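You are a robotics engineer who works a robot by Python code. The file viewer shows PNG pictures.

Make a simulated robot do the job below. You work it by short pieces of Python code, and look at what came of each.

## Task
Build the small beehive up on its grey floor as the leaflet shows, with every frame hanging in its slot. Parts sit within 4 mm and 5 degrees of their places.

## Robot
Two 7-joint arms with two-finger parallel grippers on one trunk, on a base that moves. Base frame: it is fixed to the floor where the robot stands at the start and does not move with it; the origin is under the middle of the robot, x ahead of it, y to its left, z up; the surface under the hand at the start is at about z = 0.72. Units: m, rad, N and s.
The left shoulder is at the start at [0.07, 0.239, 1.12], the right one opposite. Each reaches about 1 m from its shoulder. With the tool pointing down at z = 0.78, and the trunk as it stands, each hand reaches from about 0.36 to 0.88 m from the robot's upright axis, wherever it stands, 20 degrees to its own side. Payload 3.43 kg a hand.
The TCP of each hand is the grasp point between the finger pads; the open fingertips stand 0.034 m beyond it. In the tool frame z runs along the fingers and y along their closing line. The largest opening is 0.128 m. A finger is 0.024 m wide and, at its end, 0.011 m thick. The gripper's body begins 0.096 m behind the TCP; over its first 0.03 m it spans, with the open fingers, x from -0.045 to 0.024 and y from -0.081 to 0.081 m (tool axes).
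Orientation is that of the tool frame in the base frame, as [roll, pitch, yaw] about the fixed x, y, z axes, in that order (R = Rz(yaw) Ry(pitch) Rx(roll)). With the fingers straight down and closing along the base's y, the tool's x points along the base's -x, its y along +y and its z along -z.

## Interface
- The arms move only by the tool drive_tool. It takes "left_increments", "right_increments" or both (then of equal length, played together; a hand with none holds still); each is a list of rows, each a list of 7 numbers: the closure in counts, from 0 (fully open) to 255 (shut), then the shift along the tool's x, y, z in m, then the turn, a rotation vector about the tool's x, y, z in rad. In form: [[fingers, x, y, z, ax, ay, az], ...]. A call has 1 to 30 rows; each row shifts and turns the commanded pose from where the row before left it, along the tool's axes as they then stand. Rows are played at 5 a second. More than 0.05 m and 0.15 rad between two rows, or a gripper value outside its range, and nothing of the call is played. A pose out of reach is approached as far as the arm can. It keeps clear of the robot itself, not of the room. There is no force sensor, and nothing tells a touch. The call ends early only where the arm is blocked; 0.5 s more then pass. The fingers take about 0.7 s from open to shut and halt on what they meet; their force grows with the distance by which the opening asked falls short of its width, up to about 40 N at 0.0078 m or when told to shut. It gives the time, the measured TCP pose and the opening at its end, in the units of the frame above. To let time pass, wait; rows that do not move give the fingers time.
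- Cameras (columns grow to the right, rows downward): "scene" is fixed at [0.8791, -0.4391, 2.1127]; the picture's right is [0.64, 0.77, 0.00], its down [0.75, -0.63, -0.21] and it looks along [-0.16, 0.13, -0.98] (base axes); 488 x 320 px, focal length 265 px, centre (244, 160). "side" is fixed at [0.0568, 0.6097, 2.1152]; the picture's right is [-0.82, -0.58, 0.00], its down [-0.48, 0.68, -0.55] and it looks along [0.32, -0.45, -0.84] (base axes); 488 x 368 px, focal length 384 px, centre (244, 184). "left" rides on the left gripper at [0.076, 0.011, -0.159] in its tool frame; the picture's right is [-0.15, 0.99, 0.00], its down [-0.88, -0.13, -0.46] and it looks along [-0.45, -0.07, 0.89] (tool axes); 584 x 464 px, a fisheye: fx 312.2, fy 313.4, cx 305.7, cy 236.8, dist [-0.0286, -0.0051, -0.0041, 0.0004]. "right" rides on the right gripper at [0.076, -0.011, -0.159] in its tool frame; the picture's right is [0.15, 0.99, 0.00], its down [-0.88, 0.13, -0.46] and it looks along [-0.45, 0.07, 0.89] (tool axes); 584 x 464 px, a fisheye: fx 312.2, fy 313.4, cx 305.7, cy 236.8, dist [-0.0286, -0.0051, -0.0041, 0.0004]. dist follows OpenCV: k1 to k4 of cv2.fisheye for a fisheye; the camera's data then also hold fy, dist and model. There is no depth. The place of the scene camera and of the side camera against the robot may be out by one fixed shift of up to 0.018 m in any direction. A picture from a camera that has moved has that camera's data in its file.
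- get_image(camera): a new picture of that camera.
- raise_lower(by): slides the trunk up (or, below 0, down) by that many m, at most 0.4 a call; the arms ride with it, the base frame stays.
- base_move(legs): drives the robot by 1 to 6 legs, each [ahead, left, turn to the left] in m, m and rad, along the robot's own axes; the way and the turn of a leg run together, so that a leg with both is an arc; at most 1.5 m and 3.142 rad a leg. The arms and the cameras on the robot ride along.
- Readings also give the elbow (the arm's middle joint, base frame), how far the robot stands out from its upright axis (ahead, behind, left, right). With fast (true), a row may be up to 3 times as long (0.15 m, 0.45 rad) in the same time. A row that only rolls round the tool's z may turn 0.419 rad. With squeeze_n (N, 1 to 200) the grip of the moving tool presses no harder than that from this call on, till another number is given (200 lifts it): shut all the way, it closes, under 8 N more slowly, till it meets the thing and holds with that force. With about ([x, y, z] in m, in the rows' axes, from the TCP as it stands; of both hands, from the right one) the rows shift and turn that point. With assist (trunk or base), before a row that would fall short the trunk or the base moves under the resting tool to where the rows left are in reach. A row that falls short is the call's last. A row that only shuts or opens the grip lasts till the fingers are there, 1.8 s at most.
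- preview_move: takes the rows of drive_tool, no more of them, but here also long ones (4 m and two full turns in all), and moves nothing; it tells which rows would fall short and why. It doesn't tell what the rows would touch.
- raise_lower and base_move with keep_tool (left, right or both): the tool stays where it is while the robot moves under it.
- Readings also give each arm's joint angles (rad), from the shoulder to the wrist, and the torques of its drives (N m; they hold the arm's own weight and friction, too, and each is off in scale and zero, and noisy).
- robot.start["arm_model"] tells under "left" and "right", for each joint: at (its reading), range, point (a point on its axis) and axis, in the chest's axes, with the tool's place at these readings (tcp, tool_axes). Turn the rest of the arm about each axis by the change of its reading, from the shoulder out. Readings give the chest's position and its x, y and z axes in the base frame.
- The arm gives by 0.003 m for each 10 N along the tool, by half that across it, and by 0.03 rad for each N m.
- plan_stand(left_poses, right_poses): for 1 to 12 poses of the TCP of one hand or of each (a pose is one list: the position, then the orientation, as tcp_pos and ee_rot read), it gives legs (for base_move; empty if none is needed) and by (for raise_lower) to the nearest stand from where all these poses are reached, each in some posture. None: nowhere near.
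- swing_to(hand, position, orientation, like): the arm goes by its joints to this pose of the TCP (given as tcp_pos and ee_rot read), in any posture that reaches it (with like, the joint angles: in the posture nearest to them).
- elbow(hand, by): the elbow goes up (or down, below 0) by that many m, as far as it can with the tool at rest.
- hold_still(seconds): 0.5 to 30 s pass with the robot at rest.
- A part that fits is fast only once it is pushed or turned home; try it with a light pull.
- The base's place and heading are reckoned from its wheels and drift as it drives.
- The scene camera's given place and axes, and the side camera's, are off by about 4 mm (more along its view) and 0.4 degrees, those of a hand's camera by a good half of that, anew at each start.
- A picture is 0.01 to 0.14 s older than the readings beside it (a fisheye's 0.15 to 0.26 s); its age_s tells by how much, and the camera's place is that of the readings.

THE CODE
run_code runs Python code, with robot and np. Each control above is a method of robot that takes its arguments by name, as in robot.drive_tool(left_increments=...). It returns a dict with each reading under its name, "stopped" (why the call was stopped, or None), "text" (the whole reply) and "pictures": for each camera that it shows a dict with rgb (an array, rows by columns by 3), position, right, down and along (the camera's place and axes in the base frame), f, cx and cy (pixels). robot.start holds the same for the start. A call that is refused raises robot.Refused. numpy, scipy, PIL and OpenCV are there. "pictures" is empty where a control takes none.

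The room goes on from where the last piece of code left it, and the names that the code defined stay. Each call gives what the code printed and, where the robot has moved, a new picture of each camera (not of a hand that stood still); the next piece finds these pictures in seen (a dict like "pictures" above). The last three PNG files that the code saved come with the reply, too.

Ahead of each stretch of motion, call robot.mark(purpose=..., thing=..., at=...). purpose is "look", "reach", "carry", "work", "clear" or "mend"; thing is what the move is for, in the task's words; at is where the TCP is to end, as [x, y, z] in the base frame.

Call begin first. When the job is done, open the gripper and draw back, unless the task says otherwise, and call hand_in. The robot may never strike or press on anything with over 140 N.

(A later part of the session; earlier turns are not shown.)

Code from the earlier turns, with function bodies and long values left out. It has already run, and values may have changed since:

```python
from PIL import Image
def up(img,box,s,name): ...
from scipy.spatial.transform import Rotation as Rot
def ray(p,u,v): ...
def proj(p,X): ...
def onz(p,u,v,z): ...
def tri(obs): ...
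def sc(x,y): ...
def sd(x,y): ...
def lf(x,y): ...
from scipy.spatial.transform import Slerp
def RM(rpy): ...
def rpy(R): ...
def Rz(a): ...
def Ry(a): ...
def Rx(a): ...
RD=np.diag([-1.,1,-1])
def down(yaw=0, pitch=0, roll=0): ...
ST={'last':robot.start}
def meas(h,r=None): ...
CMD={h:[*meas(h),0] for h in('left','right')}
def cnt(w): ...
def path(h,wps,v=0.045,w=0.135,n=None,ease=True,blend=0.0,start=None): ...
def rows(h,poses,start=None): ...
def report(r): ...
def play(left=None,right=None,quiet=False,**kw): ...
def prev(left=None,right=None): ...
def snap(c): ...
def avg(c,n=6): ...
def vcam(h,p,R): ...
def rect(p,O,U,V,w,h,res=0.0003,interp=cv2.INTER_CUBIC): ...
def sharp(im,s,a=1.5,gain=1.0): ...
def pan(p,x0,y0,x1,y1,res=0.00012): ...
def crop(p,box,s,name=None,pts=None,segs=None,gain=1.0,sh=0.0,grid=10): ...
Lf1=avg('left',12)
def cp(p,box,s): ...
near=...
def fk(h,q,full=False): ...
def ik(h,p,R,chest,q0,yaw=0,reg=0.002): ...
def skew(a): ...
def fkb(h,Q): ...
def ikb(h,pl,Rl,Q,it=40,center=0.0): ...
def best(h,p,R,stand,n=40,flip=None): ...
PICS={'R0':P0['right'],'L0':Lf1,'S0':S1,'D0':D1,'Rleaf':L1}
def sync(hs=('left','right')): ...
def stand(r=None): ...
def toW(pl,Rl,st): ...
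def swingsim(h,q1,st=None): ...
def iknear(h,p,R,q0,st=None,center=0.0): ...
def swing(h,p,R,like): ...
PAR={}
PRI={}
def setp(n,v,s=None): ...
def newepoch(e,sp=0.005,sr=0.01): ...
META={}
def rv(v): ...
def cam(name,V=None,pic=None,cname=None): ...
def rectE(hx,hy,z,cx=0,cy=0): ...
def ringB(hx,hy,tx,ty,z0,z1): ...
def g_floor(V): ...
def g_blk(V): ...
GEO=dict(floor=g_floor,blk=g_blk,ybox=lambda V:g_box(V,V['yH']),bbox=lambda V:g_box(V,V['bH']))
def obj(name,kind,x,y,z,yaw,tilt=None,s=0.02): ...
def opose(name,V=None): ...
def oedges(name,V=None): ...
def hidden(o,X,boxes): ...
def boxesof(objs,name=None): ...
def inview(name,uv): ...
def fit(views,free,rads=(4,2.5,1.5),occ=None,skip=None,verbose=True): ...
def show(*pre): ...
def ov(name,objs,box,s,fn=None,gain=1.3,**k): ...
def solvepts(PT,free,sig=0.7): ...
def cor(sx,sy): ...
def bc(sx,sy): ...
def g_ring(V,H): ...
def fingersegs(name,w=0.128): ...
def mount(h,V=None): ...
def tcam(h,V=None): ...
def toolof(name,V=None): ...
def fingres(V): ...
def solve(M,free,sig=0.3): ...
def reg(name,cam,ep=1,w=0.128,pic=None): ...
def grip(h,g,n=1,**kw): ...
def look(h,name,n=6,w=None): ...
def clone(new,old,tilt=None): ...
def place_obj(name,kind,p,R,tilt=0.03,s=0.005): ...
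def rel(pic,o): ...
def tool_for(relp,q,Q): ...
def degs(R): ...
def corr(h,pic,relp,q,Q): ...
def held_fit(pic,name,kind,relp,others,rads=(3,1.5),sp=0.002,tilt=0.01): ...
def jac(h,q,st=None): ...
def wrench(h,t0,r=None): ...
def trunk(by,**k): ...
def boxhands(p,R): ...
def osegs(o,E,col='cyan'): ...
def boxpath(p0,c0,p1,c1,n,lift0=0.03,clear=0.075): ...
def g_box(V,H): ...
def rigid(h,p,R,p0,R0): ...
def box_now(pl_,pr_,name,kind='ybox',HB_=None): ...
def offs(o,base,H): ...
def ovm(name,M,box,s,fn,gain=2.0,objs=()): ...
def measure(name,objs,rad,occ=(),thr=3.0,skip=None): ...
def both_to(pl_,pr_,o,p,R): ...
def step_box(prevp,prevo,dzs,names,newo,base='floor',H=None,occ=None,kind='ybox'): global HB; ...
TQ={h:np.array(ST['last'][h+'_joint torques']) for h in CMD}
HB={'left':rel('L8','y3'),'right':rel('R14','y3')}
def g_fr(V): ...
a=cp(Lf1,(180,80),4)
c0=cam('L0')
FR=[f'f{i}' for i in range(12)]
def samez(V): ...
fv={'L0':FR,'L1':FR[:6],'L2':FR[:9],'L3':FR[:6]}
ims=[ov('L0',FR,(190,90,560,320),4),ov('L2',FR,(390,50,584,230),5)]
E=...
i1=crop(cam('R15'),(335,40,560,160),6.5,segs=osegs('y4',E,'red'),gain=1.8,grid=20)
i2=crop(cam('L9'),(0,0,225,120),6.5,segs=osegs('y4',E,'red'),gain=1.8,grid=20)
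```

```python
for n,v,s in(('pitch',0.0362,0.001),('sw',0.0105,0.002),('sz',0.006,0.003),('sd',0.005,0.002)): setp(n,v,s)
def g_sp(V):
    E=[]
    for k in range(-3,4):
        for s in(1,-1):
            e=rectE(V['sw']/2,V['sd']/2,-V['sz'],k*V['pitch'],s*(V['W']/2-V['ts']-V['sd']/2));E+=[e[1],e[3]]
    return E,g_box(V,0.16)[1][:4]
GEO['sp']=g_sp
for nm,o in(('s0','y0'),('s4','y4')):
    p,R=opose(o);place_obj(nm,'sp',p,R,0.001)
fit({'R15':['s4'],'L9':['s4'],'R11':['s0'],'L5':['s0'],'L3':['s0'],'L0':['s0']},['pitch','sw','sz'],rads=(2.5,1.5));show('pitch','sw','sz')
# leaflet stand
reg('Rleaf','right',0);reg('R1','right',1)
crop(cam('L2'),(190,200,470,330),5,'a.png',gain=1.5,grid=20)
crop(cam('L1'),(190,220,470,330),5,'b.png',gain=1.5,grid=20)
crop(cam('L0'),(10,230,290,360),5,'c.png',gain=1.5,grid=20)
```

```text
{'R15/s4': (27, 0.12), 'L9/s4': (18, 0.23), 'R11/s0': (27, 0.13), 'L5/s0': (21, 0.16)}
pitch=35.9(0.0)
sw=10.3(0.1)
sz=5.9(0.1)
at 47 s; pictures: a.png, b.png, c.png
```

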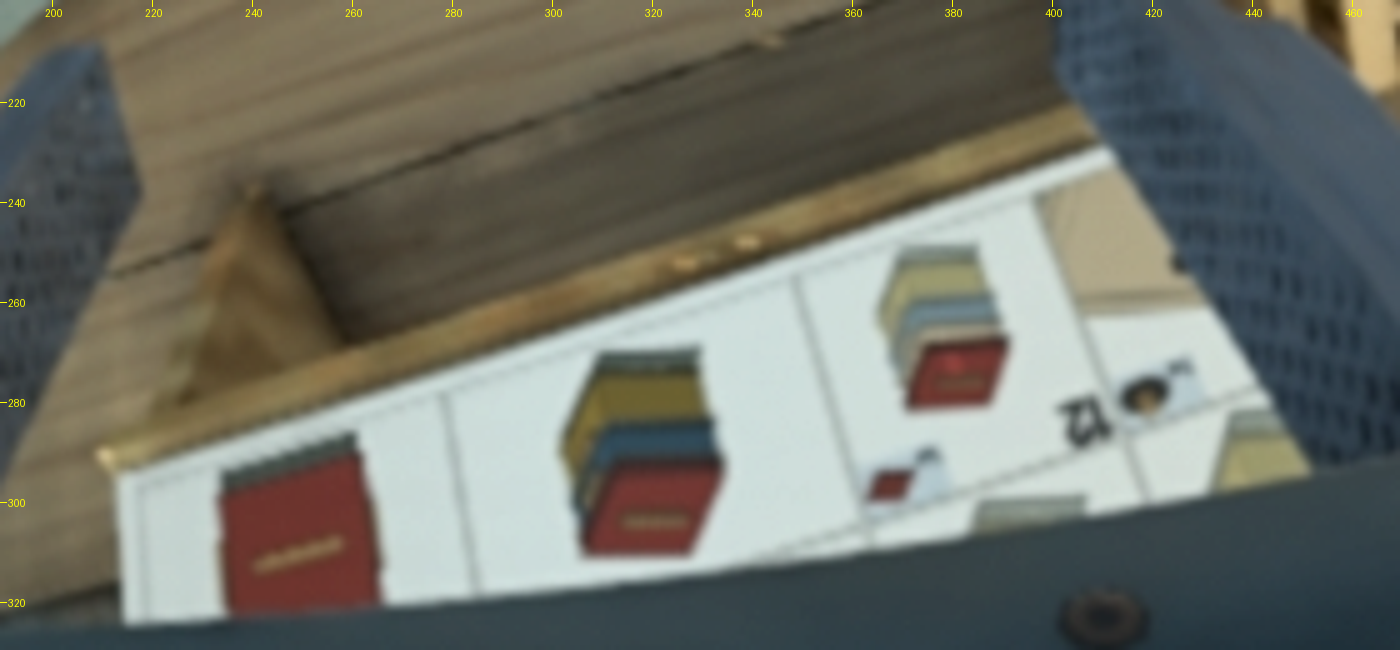

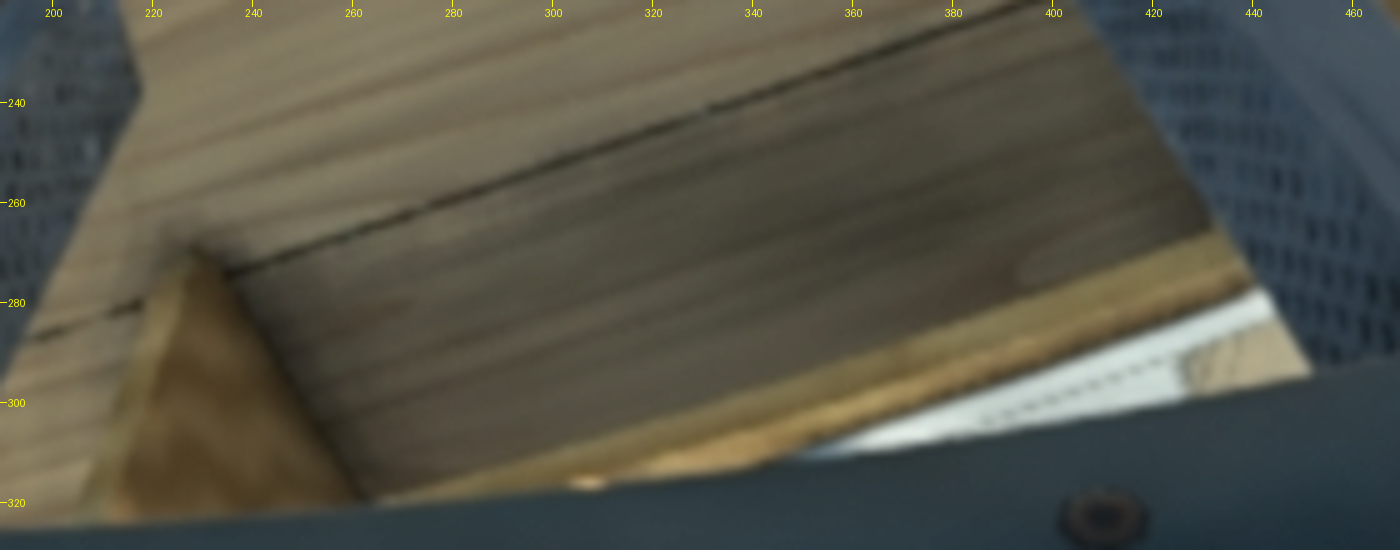

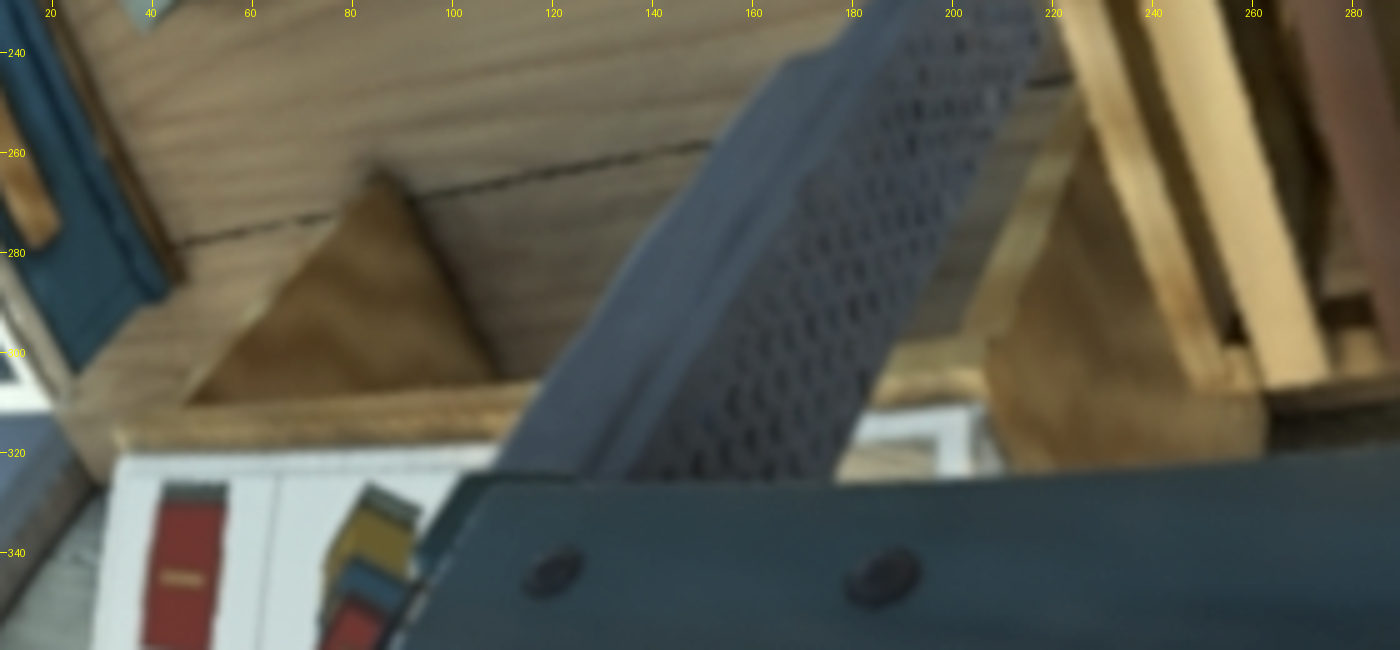

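```python
X,e=tri([cp(cam('L2'),(190,200),5)(100,455),cp(cam('L0'),(10,230),5)(122,435)]);print('ledge R',X,e)
print('ledge L',onz(*cp(cam('L0'),(10,230),5)(985,372),X[2]))
def mid(R0,R1,s): return Slerp([0,1],Rot.from_matrix([R0,R1]))(s).as_matrix()
FD=0.016   # TCP above the top bar: fingertips 18 mm down its sides
def fgrasp(f):
    p,R=opose(f);return p+[0,0,FD],down(np.degrees(PAR[f+'.c']))
gp,gR=fgrasp('f8')
pe,Re=opose('e0');eg=pe+Re@[-PAR['L']/2+PAR['t']/2,0,0];eR=Re@Rz(-np.pi/2)@RD
pL,RL,_=CMD['left'];pR,RR,_=CMD['right']
o5=cnt(0.046);oF=cnt(0.028)
wl=[(pL+[0,0,0.075],RL,o5),([0.585,-0.30,1.01],mid(RL,gR,0.3),o5),([0.60,0.0,1.01],mid(RL,gR,0.75),oF),(gp+[0,0,0.075],gR,oF),(gp+[0,0,0.035],gR,oF)]
wr=[(pR+[0,0,0.075],RR,o5),(eg+[-0.03,0.03,0.15],eR,o5)]
s0={h:(CMD[h][0],CMD[h][1],o5) for h in CMD}
pl=path('left',wl,blend=0.8,start=s0['left']);pr=path('right',wr,blend=0.8,start=s0['right']);pr+=[pr[-1]]*(len(pl)-len(pr))
print(len(pl));r=prev(left=pl,right=pr)
if 'every row' in r['text']:
    robot.mark(purpose='clear',thing='yellow box',at=(pL+[0,0,0.075]).tolist())
    play(left=[s0['left']],right=[s0['right']],quiet=True)
    robot.mark(purpose='reach',thing='green frame',at=gp.tolist())
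    r=play(left=pl,right=pr)
    look('left','L10');look('right','R16')
```

```text
ledge R [ 0.7625 -0.5079  0.9343] [array([0.2, 0.5]), array([-0.1, -0.5])]
ledge L [ 0.7446 -0.0778  0.9343]
22
every row is in reach
left p [0.6672 0.2948 0.9347] err mm [-3.1  0.3  2. ] rot err deg [ 0.09  0.06 -0.11] w 0.0285 q [1.515, 1.21, -1.744, 1.288, 1.614, -1.347, 0.298] tq [16.69, 0.91, 10.77, -0.92, 0.29, 0.37, -0.39]
right p [ 0.5303 -0.828   1.0092] err mm [ 2.   1.4 -0.9] rot err deg [ 0.11  0.04 -0.14] w 0.0457 q [1.573, 1.028, -1.613, 1.415, 1.58, -1.529, 1.737] tq [20.01, 1.05, 8.68, 0.41, -0.16, -0.02, 0.01]
t 53.8 stopped None chest [-0.0159, -0.2292, 1.2621] base [-0.0219, -0.228, -0.177]
at 54 s; pictures: scene, right, left, side
```

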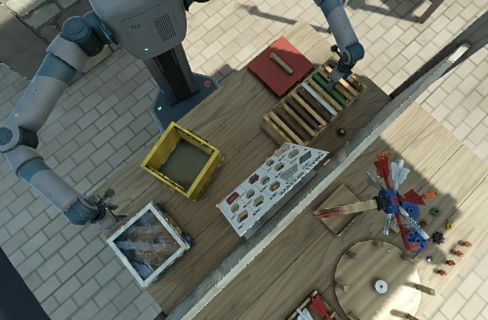

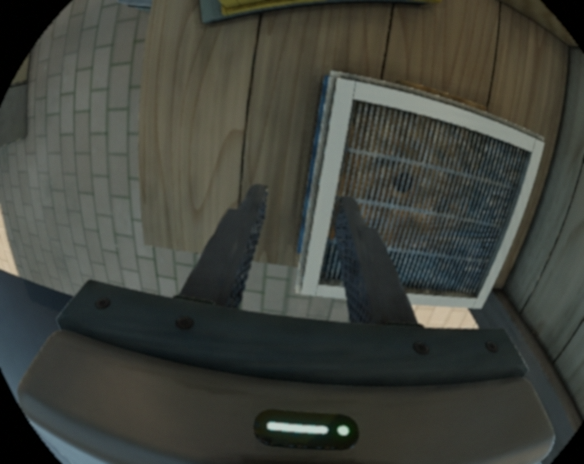

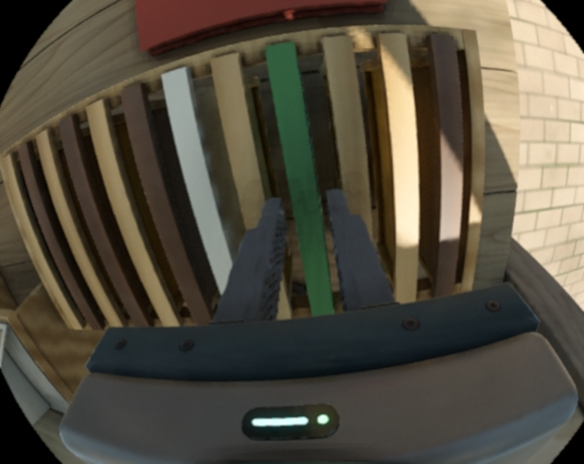

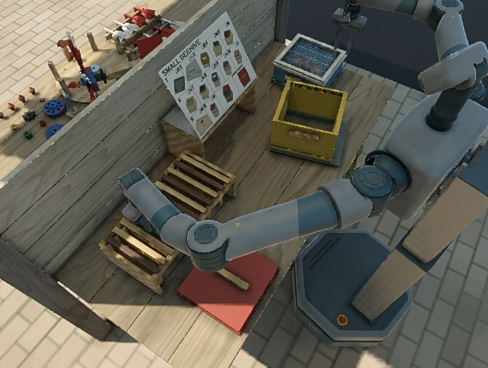

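```python
fit({'L10':FR[3:]},['pic.'],rads=(4,2),verbose=False)
fv['L10']=FR
EXTRA=[fingres,samez]
M=fit(fv,[f+'.' for f in FR]+['fL','fW','pic.L10.'],rads=(2.5,1.2),verbose=False)
EXTRA=[fingres]
for f in FR: show(f+'.')
show('fL','fW','pic.L10.')
ov('L10',FR,(0,0,500,340),3,'a.png')
def goto_by(h,pic,p,R):
    a,A=toolof(pic);cp_,cR=META[pic]['cmd'];return cp_+(p-a),R@A.T@cR
gp,gR=fgrasp('f8');cp_,cR=goto_by('left','L10',gp,gR);print(cp_-CMD['left'][0],degs(cR@CMD['left'][1].T))
r=play(left=path('left',[(cp_+[0,0,0.022],cR,oF),(cp_,cR,oF)],v=0.014))
TQ['left']=np.array(r['left_joint torques'])
r=grip('left',255);print(wrench('left',TQ['left']))
look('left','L11')
ov('L11',FR[5:],(100,0,500,340),3.6,'b.png')
```

```text
f0.x=684.3(0.2) f0.y=-13.4(0.1) f0.z=881.8(0.1) f0.c=2.71(0.09)
f1.x=683.2(0.2) f1.y=24.9(0.1) f1.z=882.0(0.2) f1.c=2.67(0.09)
f2.x=680.7(0.2) f2.y=63.5(0.1) f2.z=881.9(0.2) f2.c=2.64(0.08)
f3.x=679.6(0.2) f3.y=102.1(0.1) f3.z=881.9(0.2) f3.c=2.54(0.08)
f4.x=677.1(0.2) f4.y=140.5(0.1) f4.z=881.9(0.2) f4.c=2.60(0.08)
f5.x=676.1(0.2) f5.y=178.9(0.1) f5.z=881.8(0.2) f5.c=2.62(0.09)
f6.x=673.5(0.2) f6.y=217.4(0.1) f6.z=881.7(0.2) f6.c=2.56(0.10)
f7.x=671.9(0.2) f7.y=256.1(0.2) f7.z=881.7(0.2) f7.c=2.60(0.13)
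f8.x=670.1(0.2) f8.y=294.6(0.2) f8.z=881.6(0.2) f8.c=2.56(0.09)
f9.x=668.3(0.2) f9.y=333.2(0.2) f9.z=881.8(0.3) f9.c=2.66(0.14)
f10.x=666.5(0.2) f10.y=371.8(0.2) f10.z=881.8(0.3) f10.c=2.62(0.12)
f11.x=662.6(0.3) f11.y=410.4(0.3) f11.z=881.5(0.3) f11.c=2.50(0.11)
fL=232.0(0.2)
fW=20.3(0.1)
pic.L10.0=-0.7(0.3) pic.L10.1=1.2(0.2) pic.L10.2=0.2(0.2) pic.L10.3=-0.07(0.05) pic.L10.4=0.04(0.06) pic.L10.5=-0.07(0.04)
[ 0.0018 -0.0009 -0.0389] [-0.02 -0.19  0.02]
left p [0.6708 0.2917 0.8936] err mm [-1.3 -1.9 -0.2] rot err deg [-0.02  0.3  -0.13] w 0.0285 q [1.433, 1.18, -1.742, 1.244, 1.618, -1.271, 0.284] tq [16.97, 2.86, 10.14, -0.63, 0.16, 0.39, -0.3]
right p [ 0.5304 -0.8279  1.0092] err mm [ 2.1  1.5 -0.9] rot err deg [ 0.11  0.04 -0.14] w 0.0457 q [1.573, 1.028, -1.613, 1.417, 1.58, -1.529, 1.737] tq [20.4, 0.91, 8.38, 0.58, -0.17, -0.05, 0.02]
t 55.2 stopped None chest [-0.0157, -0.2291, 1.2621] base [-0.0219, -0.228, -0.177]
left p [0.6703 0.2912 0.8937] err mm [-1.8 -2.4 -0.1] rot err deg [-0.02  0.13 -0.13] w 0.0211 q [1.433, 1.182, -1.742, 1.25, 1.614, -1.267, 0.288] tq [17.64, 2.93, 10.29, -0.38, 0.24, 0.44, -0.24]
right p [ 0.5303 -0.828   1.0092] err mm [ 2.   1.4 -0.9] rot err deg [ 0.11  0.04 -0.14] w 0.0457 q [1.573, 1.028, -1.613, 1.415, 1.58, -1.529, 1.737] tq [20.23, 0.42, 8.54, 0.51, -0.16, -0.04, 0.08]
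t 56.0 stopped None chest [-0.0159, -0.2292, 1.2621] base [-0.0219, -0.228, -0.177]
[ 1.38  0.72 -1.06 -0.1   0.35 -0.06]
at 56 s; pictures: scene, left, side, a.png, b.png
```

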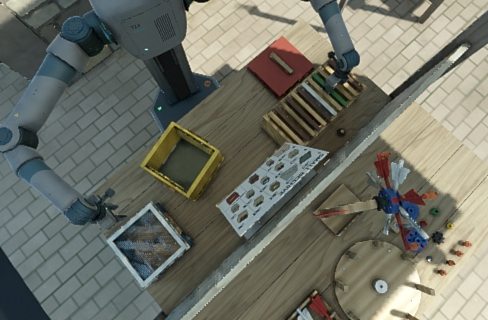

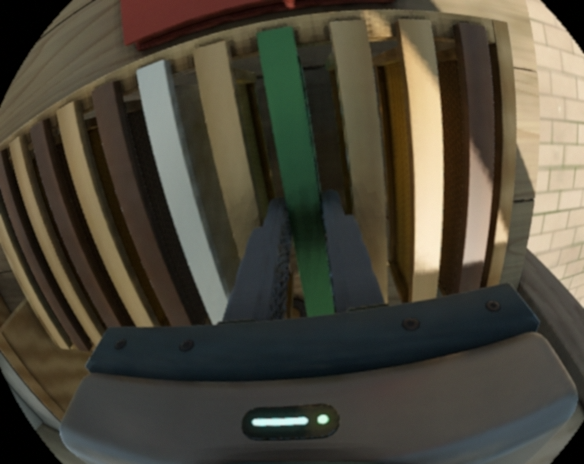

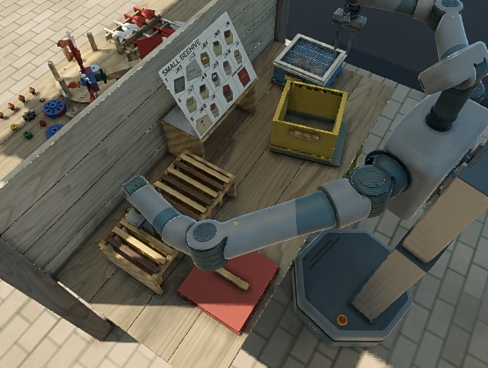

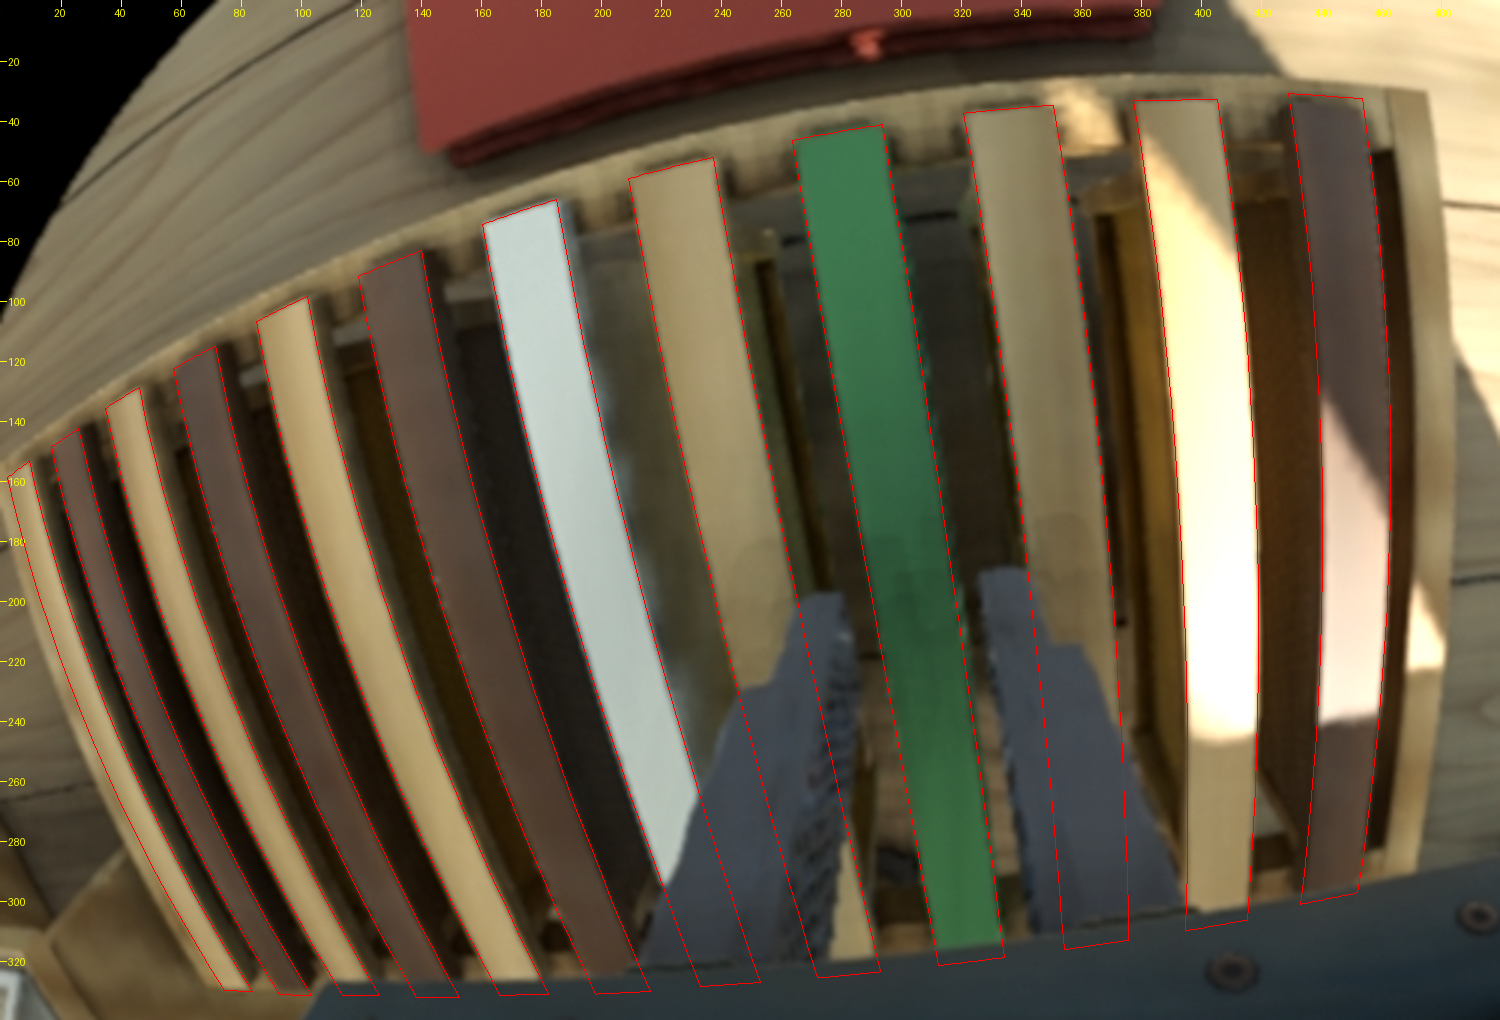

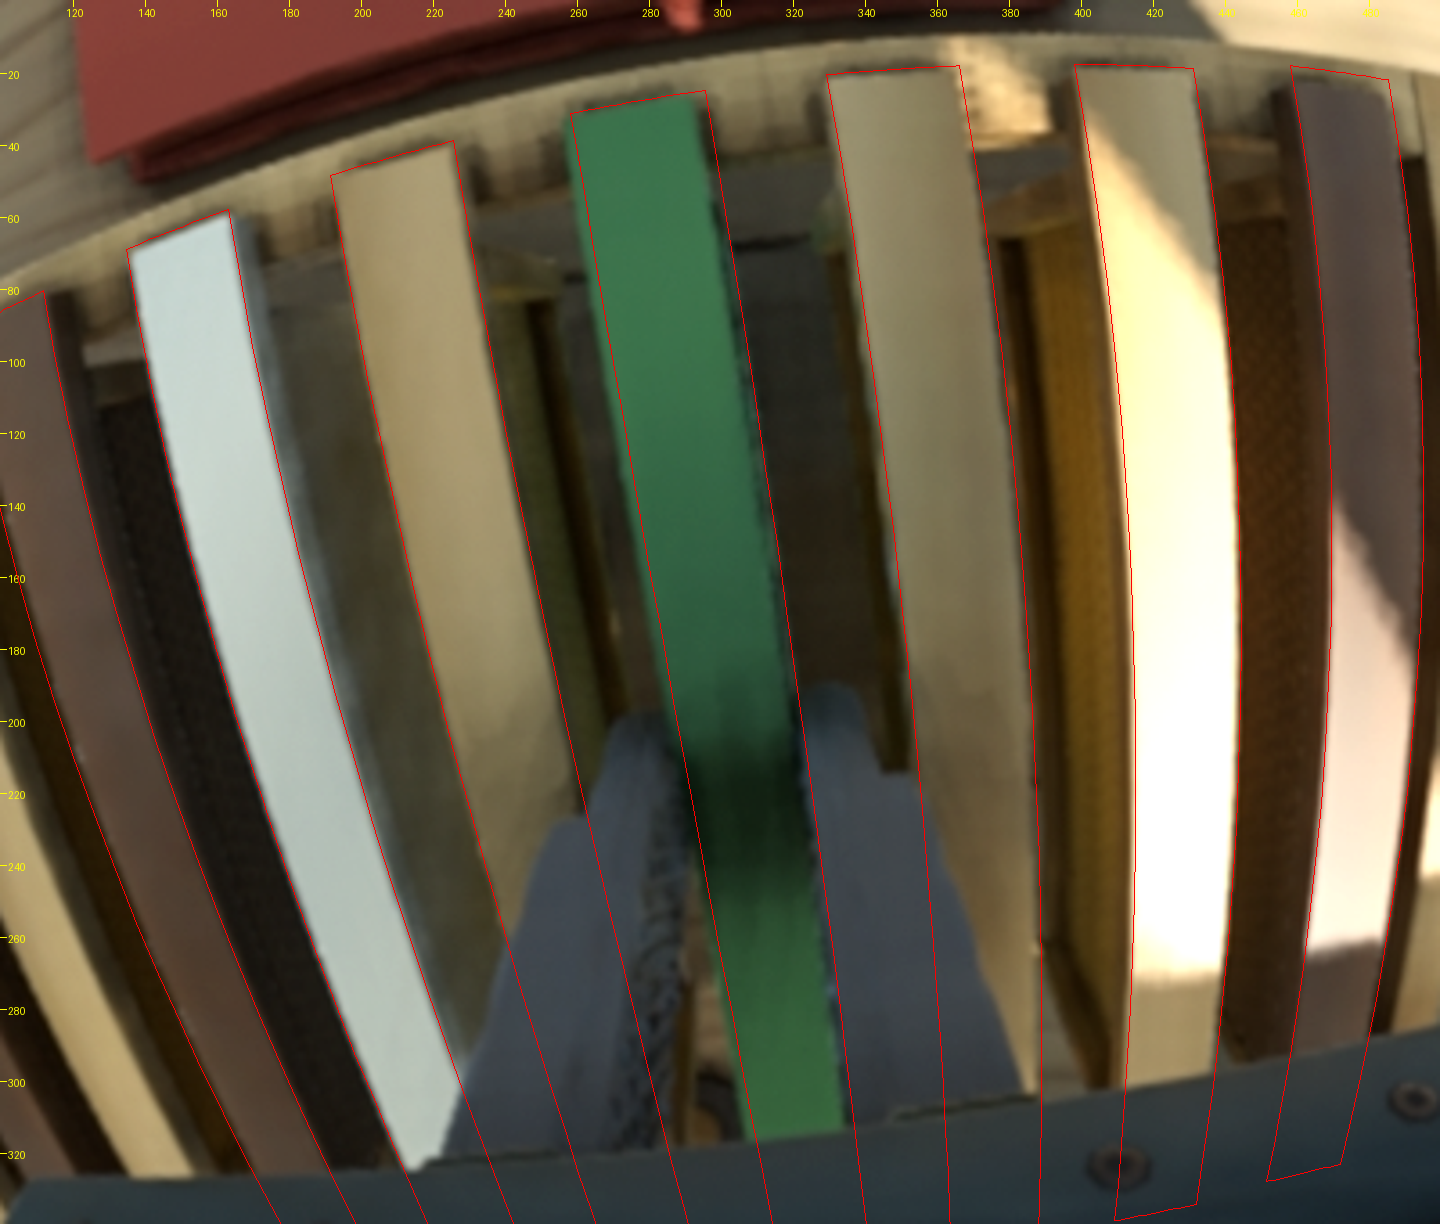

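```python
INR=set(FR)
def frame_hold(pic,f):
    others=[x for x in FR if x in INR and x!=f and abs(int(x[1:])-int(f[1:]))<=6]
    if others: fit({pic:others},['pic.'],rads=(3,1.5),verbose=False,occ={pic:[f]})
    clone('hf',f);PRI['hf.z']=(PAR[f+'.z'],0.0002);PRI['hf.x']=(PAR[f+'.x'],0.002);PRI['hf.y']=(PAR[f+'.y'],0.002)
    fit({pic:['hf']},['hf.'],rads=(4,2,1.2),verbose=False)
    h=rel(pic,'hf');print('hold',(h[0]*1e3).round(1),degs(h[1]@RD.T));INR.discard(f);return h
hf=frame_hold('L11','f8')
clone('Y','y4')
def slot(box,k,dz=0.0):
    p,R=opose(box);return p+R@[(2.5-k)*0.036,0,dz],R@Rz(-np.pi/2)
def carry_path(hf,box,k,fh,zend):
    p0,R0,_=CMD['left'];q,Q=slot(box,k);tp,tR=tool_for(hf,q,Q)
    zl=p0[2]+fh+0.018;zt=max(tp[2]+fh+0.025,zl+0.01)
    w=[(np.r_[p0[:2],zl+0.025],R0,255)]
    y1=max(0.03,min(0.10,p0[1]-0.05)) if p0[1]>0.12 else p0[1]-0.0
    w+=[([0.585,y1,0.5*(zl+0.025+zt)],mid(R0,tR,0.25 if p0[1]>0.12 else 0.0),255),([0.56,-0.22,zt+0.005],mid(R0,tR,0.68),255),(np.r_[tp[:2],zt+0.005],tR,255),(np.r_[tp[:2],tp[2]+zend],tR,255)]
    return path('left',w,blend=0.55),tp,tR
pl,tp,tR=carry_path(hf,'Y',0,0.155,0.165)
print(np.array([p[0] for p in pl]).round(3).tolist())
r=prev(left=pl)
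if 'every row' in r['text']:
    robot.mark(purpose='carry',thing='green frame',at=tp.tolist())
    r=play(left=pl);look('left','L12')
```

```text
hold [ 0.6 -0.1 13.7] [-0.24 -0.05 -0.  ]
[[0.672, 0.294, 0.918], [0.672, 0.294, 0.962], [0.672, 0.294, 1.006], [0.672, 0.294, 1.051], [0.669, 0.286, 1.087], [0.653, 0.251, 1.096], [0.635, 0.211, 1.099], [0.617, 0.17, 1.102], [0.599, 0.13, 1.106], [0.585, 0.089, 1.109], [0.581, 0.045, 1.112], [0.577, 0.001, 1.115], [0.574, -0.043, 1.118], [0.57, -0.086, 1.121], [0.567, -0.13, 1.124], [0.564, -0.174, 1.127], [0.561, -0.218, 1.13], [0.562, -0.262, 1.13], [0.565, -0.306, 1.13], [0.567, -0.35, 1.13], [0.57, -0.395, 1.13], [0.572, -0.439, 1.13], [0.574, -0.467, 1.123], [0.574, -0.469, 1.11]]
every row is in reach
left p [ 0.5716 -0.4688  1.1127] err mm [-2.1  0.6  2.5] rot err deg [ 0.01 -0.21 -0.1 ] w 0.0001 q [1.714, -0.056, -1.553, 1.216, 1.7, -1.625, 0.192] tq [26.24, 1.15, 10.7, -0.75, 0.14, 0.23, -0.32]
right p [ 0.5292 -0.8299  1.0093] err mm [ 0.9 -0.5 -0.8] rot err deg [ 0.23  0.04 -0.14] w 0.0457 q [1.567, 1.028, -1.614, 1.419, 1.576, -1.522, 1.74] tq [20.44, 0.61, 8.67, 0.39, -0.17, 0.01, 0.03]
t 62.0 stopped None chest [-0.0159, -0.2331, 1.2667] base [-0.0219, -0.228, -0.177]
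at 62 s; pictures: scene, left, side
```

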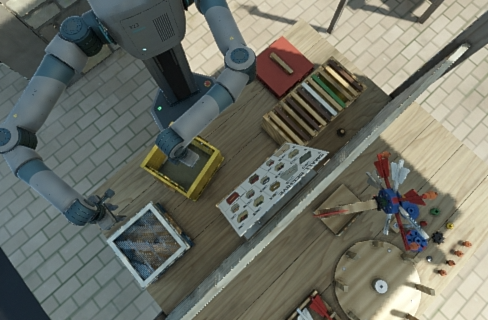

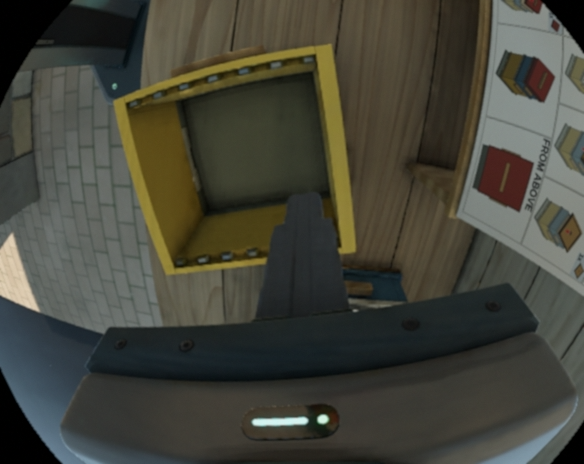

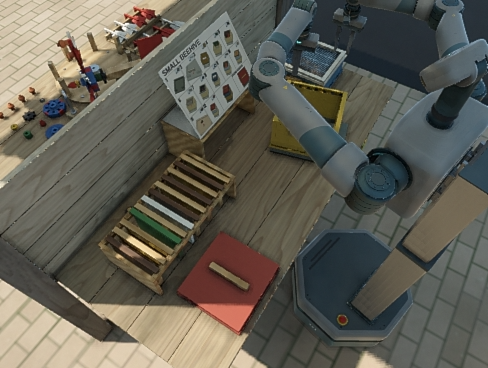

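```python
S2=avg('scene',10);D2=avg('side',10)
i1=np.hstack([crop(PICS['D1'],(90,150,240,300),5.3,gain=1.3),crop(D2,(90,150,240,300),5.3,gain=1.3)])
Image.fromarray(i1).save('a.png')
i2=np.hstack([crop(PICS['S1'],(255,45,375,155),6.6,gain=1.3),crop(S2,(255,45,375,155),6.6,gain=1.3)])
Image.fromarray(i2).save('b.png')
crop(PICS['L11'],(230,150,400,330),8,'c.png',gain=2.4,sh=0.5,grid=10)
print(r['text'])
```

```text
t: 62.0
left_tcp_pos: [0.5716, -0.4688, 1.1127]
left_ee_rot: [-3.141, 0.0, 1.879]
left_grip_width: 0.0001
left_joint angles: [1.714, -0.056, -1.553, 1.216, 1.7, -1.625, 0.192]
left_joint torques: [26.24, 1.15, 10.7, -0.75, 0.14, 0.23, -0.32]
left_elbow: [0.496, -0.1354, 1.3255]
right_tcp_pos: [0.5292, -0.8299, 1.0093]
right_ee_rot: [-3.141, -0.004, 1.616]
right_grip_width: 0.0457
right_joint angles: [1.567, 1.028, -1.614, 1.419, 1.576, -1.522, 1.74]
right_joint torques: [20.44, 0.61, 8.67, 0.39, -0.17, 0.01, 0.03]
right_elbow: [0.1894, -0.8648, 1.2659]
left joints allow a turn about the tool's z of: [3.142, -2.793]
trunk travel left (down, up): [-0.746, 0.194]
robot x, y, heading: [-0.0219, -0.228, -0.177]
stands out: [0.716, 0.299, 0.3, 0.662]
chest position: [-0.0159, -0.2331, 1.2667]
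chest axes: [[0.9842, -0.1771, -0.0045], [0.1771, 0.9842, 0.0023], [0.004, -0.003, 1.0]]
at 62 s; pictures: a.png, b.png, c.png
```

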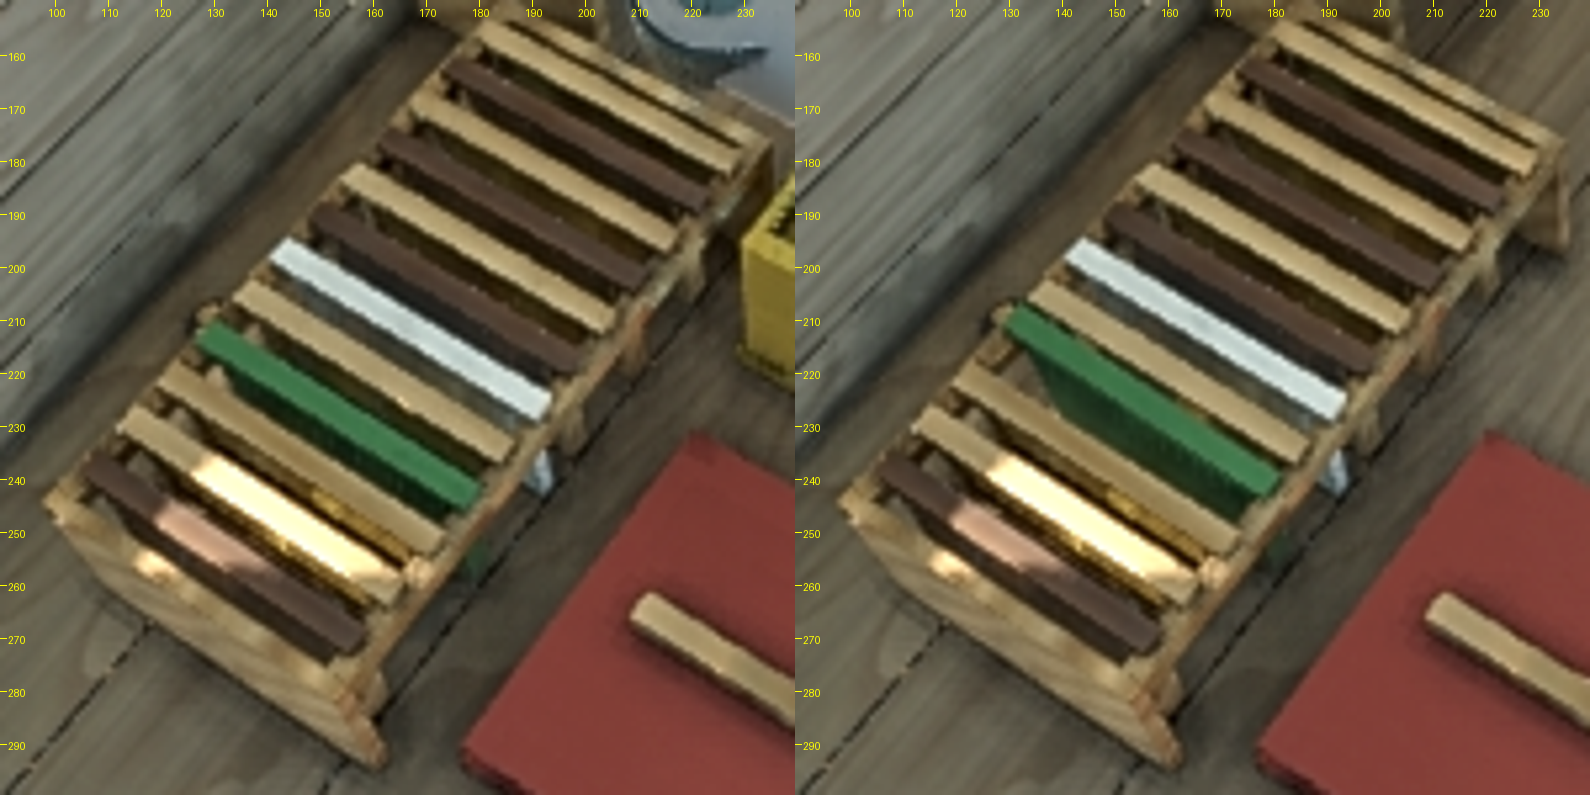

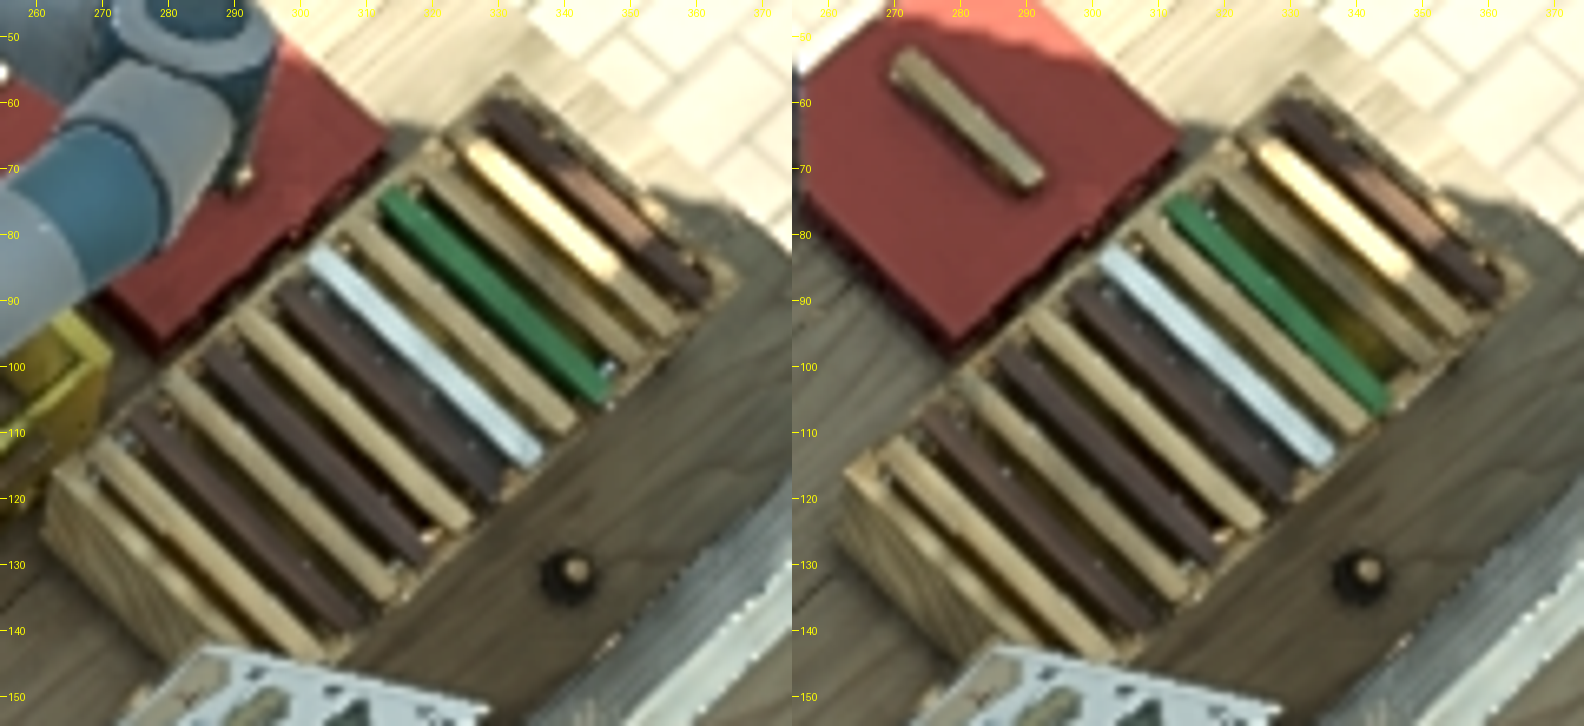

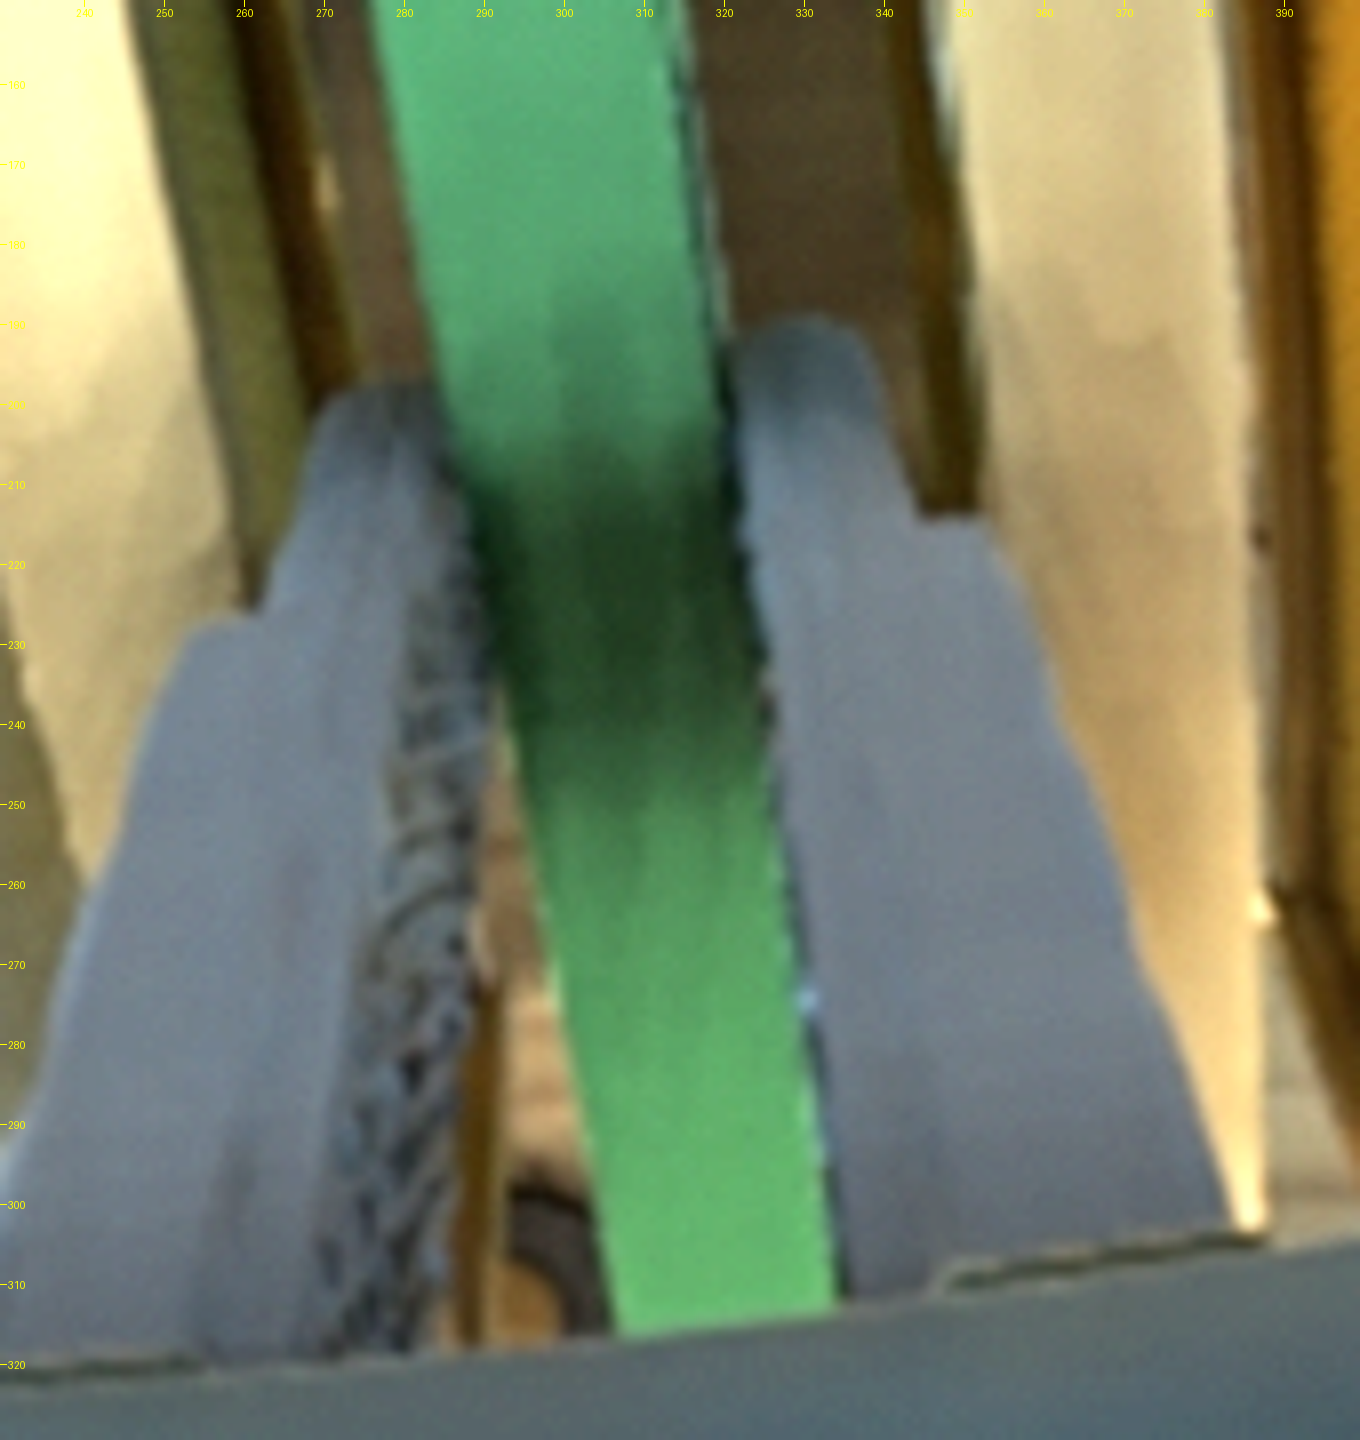

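```python
crop(PICS['L3'],(235,195,584,330),4.4,'a.png',gain=2.0,sh=0.6,grid=20)
i1=crop(PICS['L5'],(230,170,380,260),10,gain=2.4,sh=0.5,grid=10);i2=crop(PICS['L11'],(230,170,380,260),10,gain=2.4,sh=0.5,grid=10)
Image.fromarray(np.vstack([i1,i2])).save('b.png')
crop(PICS['L11'],(60,10,440,200),4.1,'c.png',gain=3.0,sh=0.6,grid=20)
```

```text
at 62 s; pictures: a.png, b.png, c.png
```

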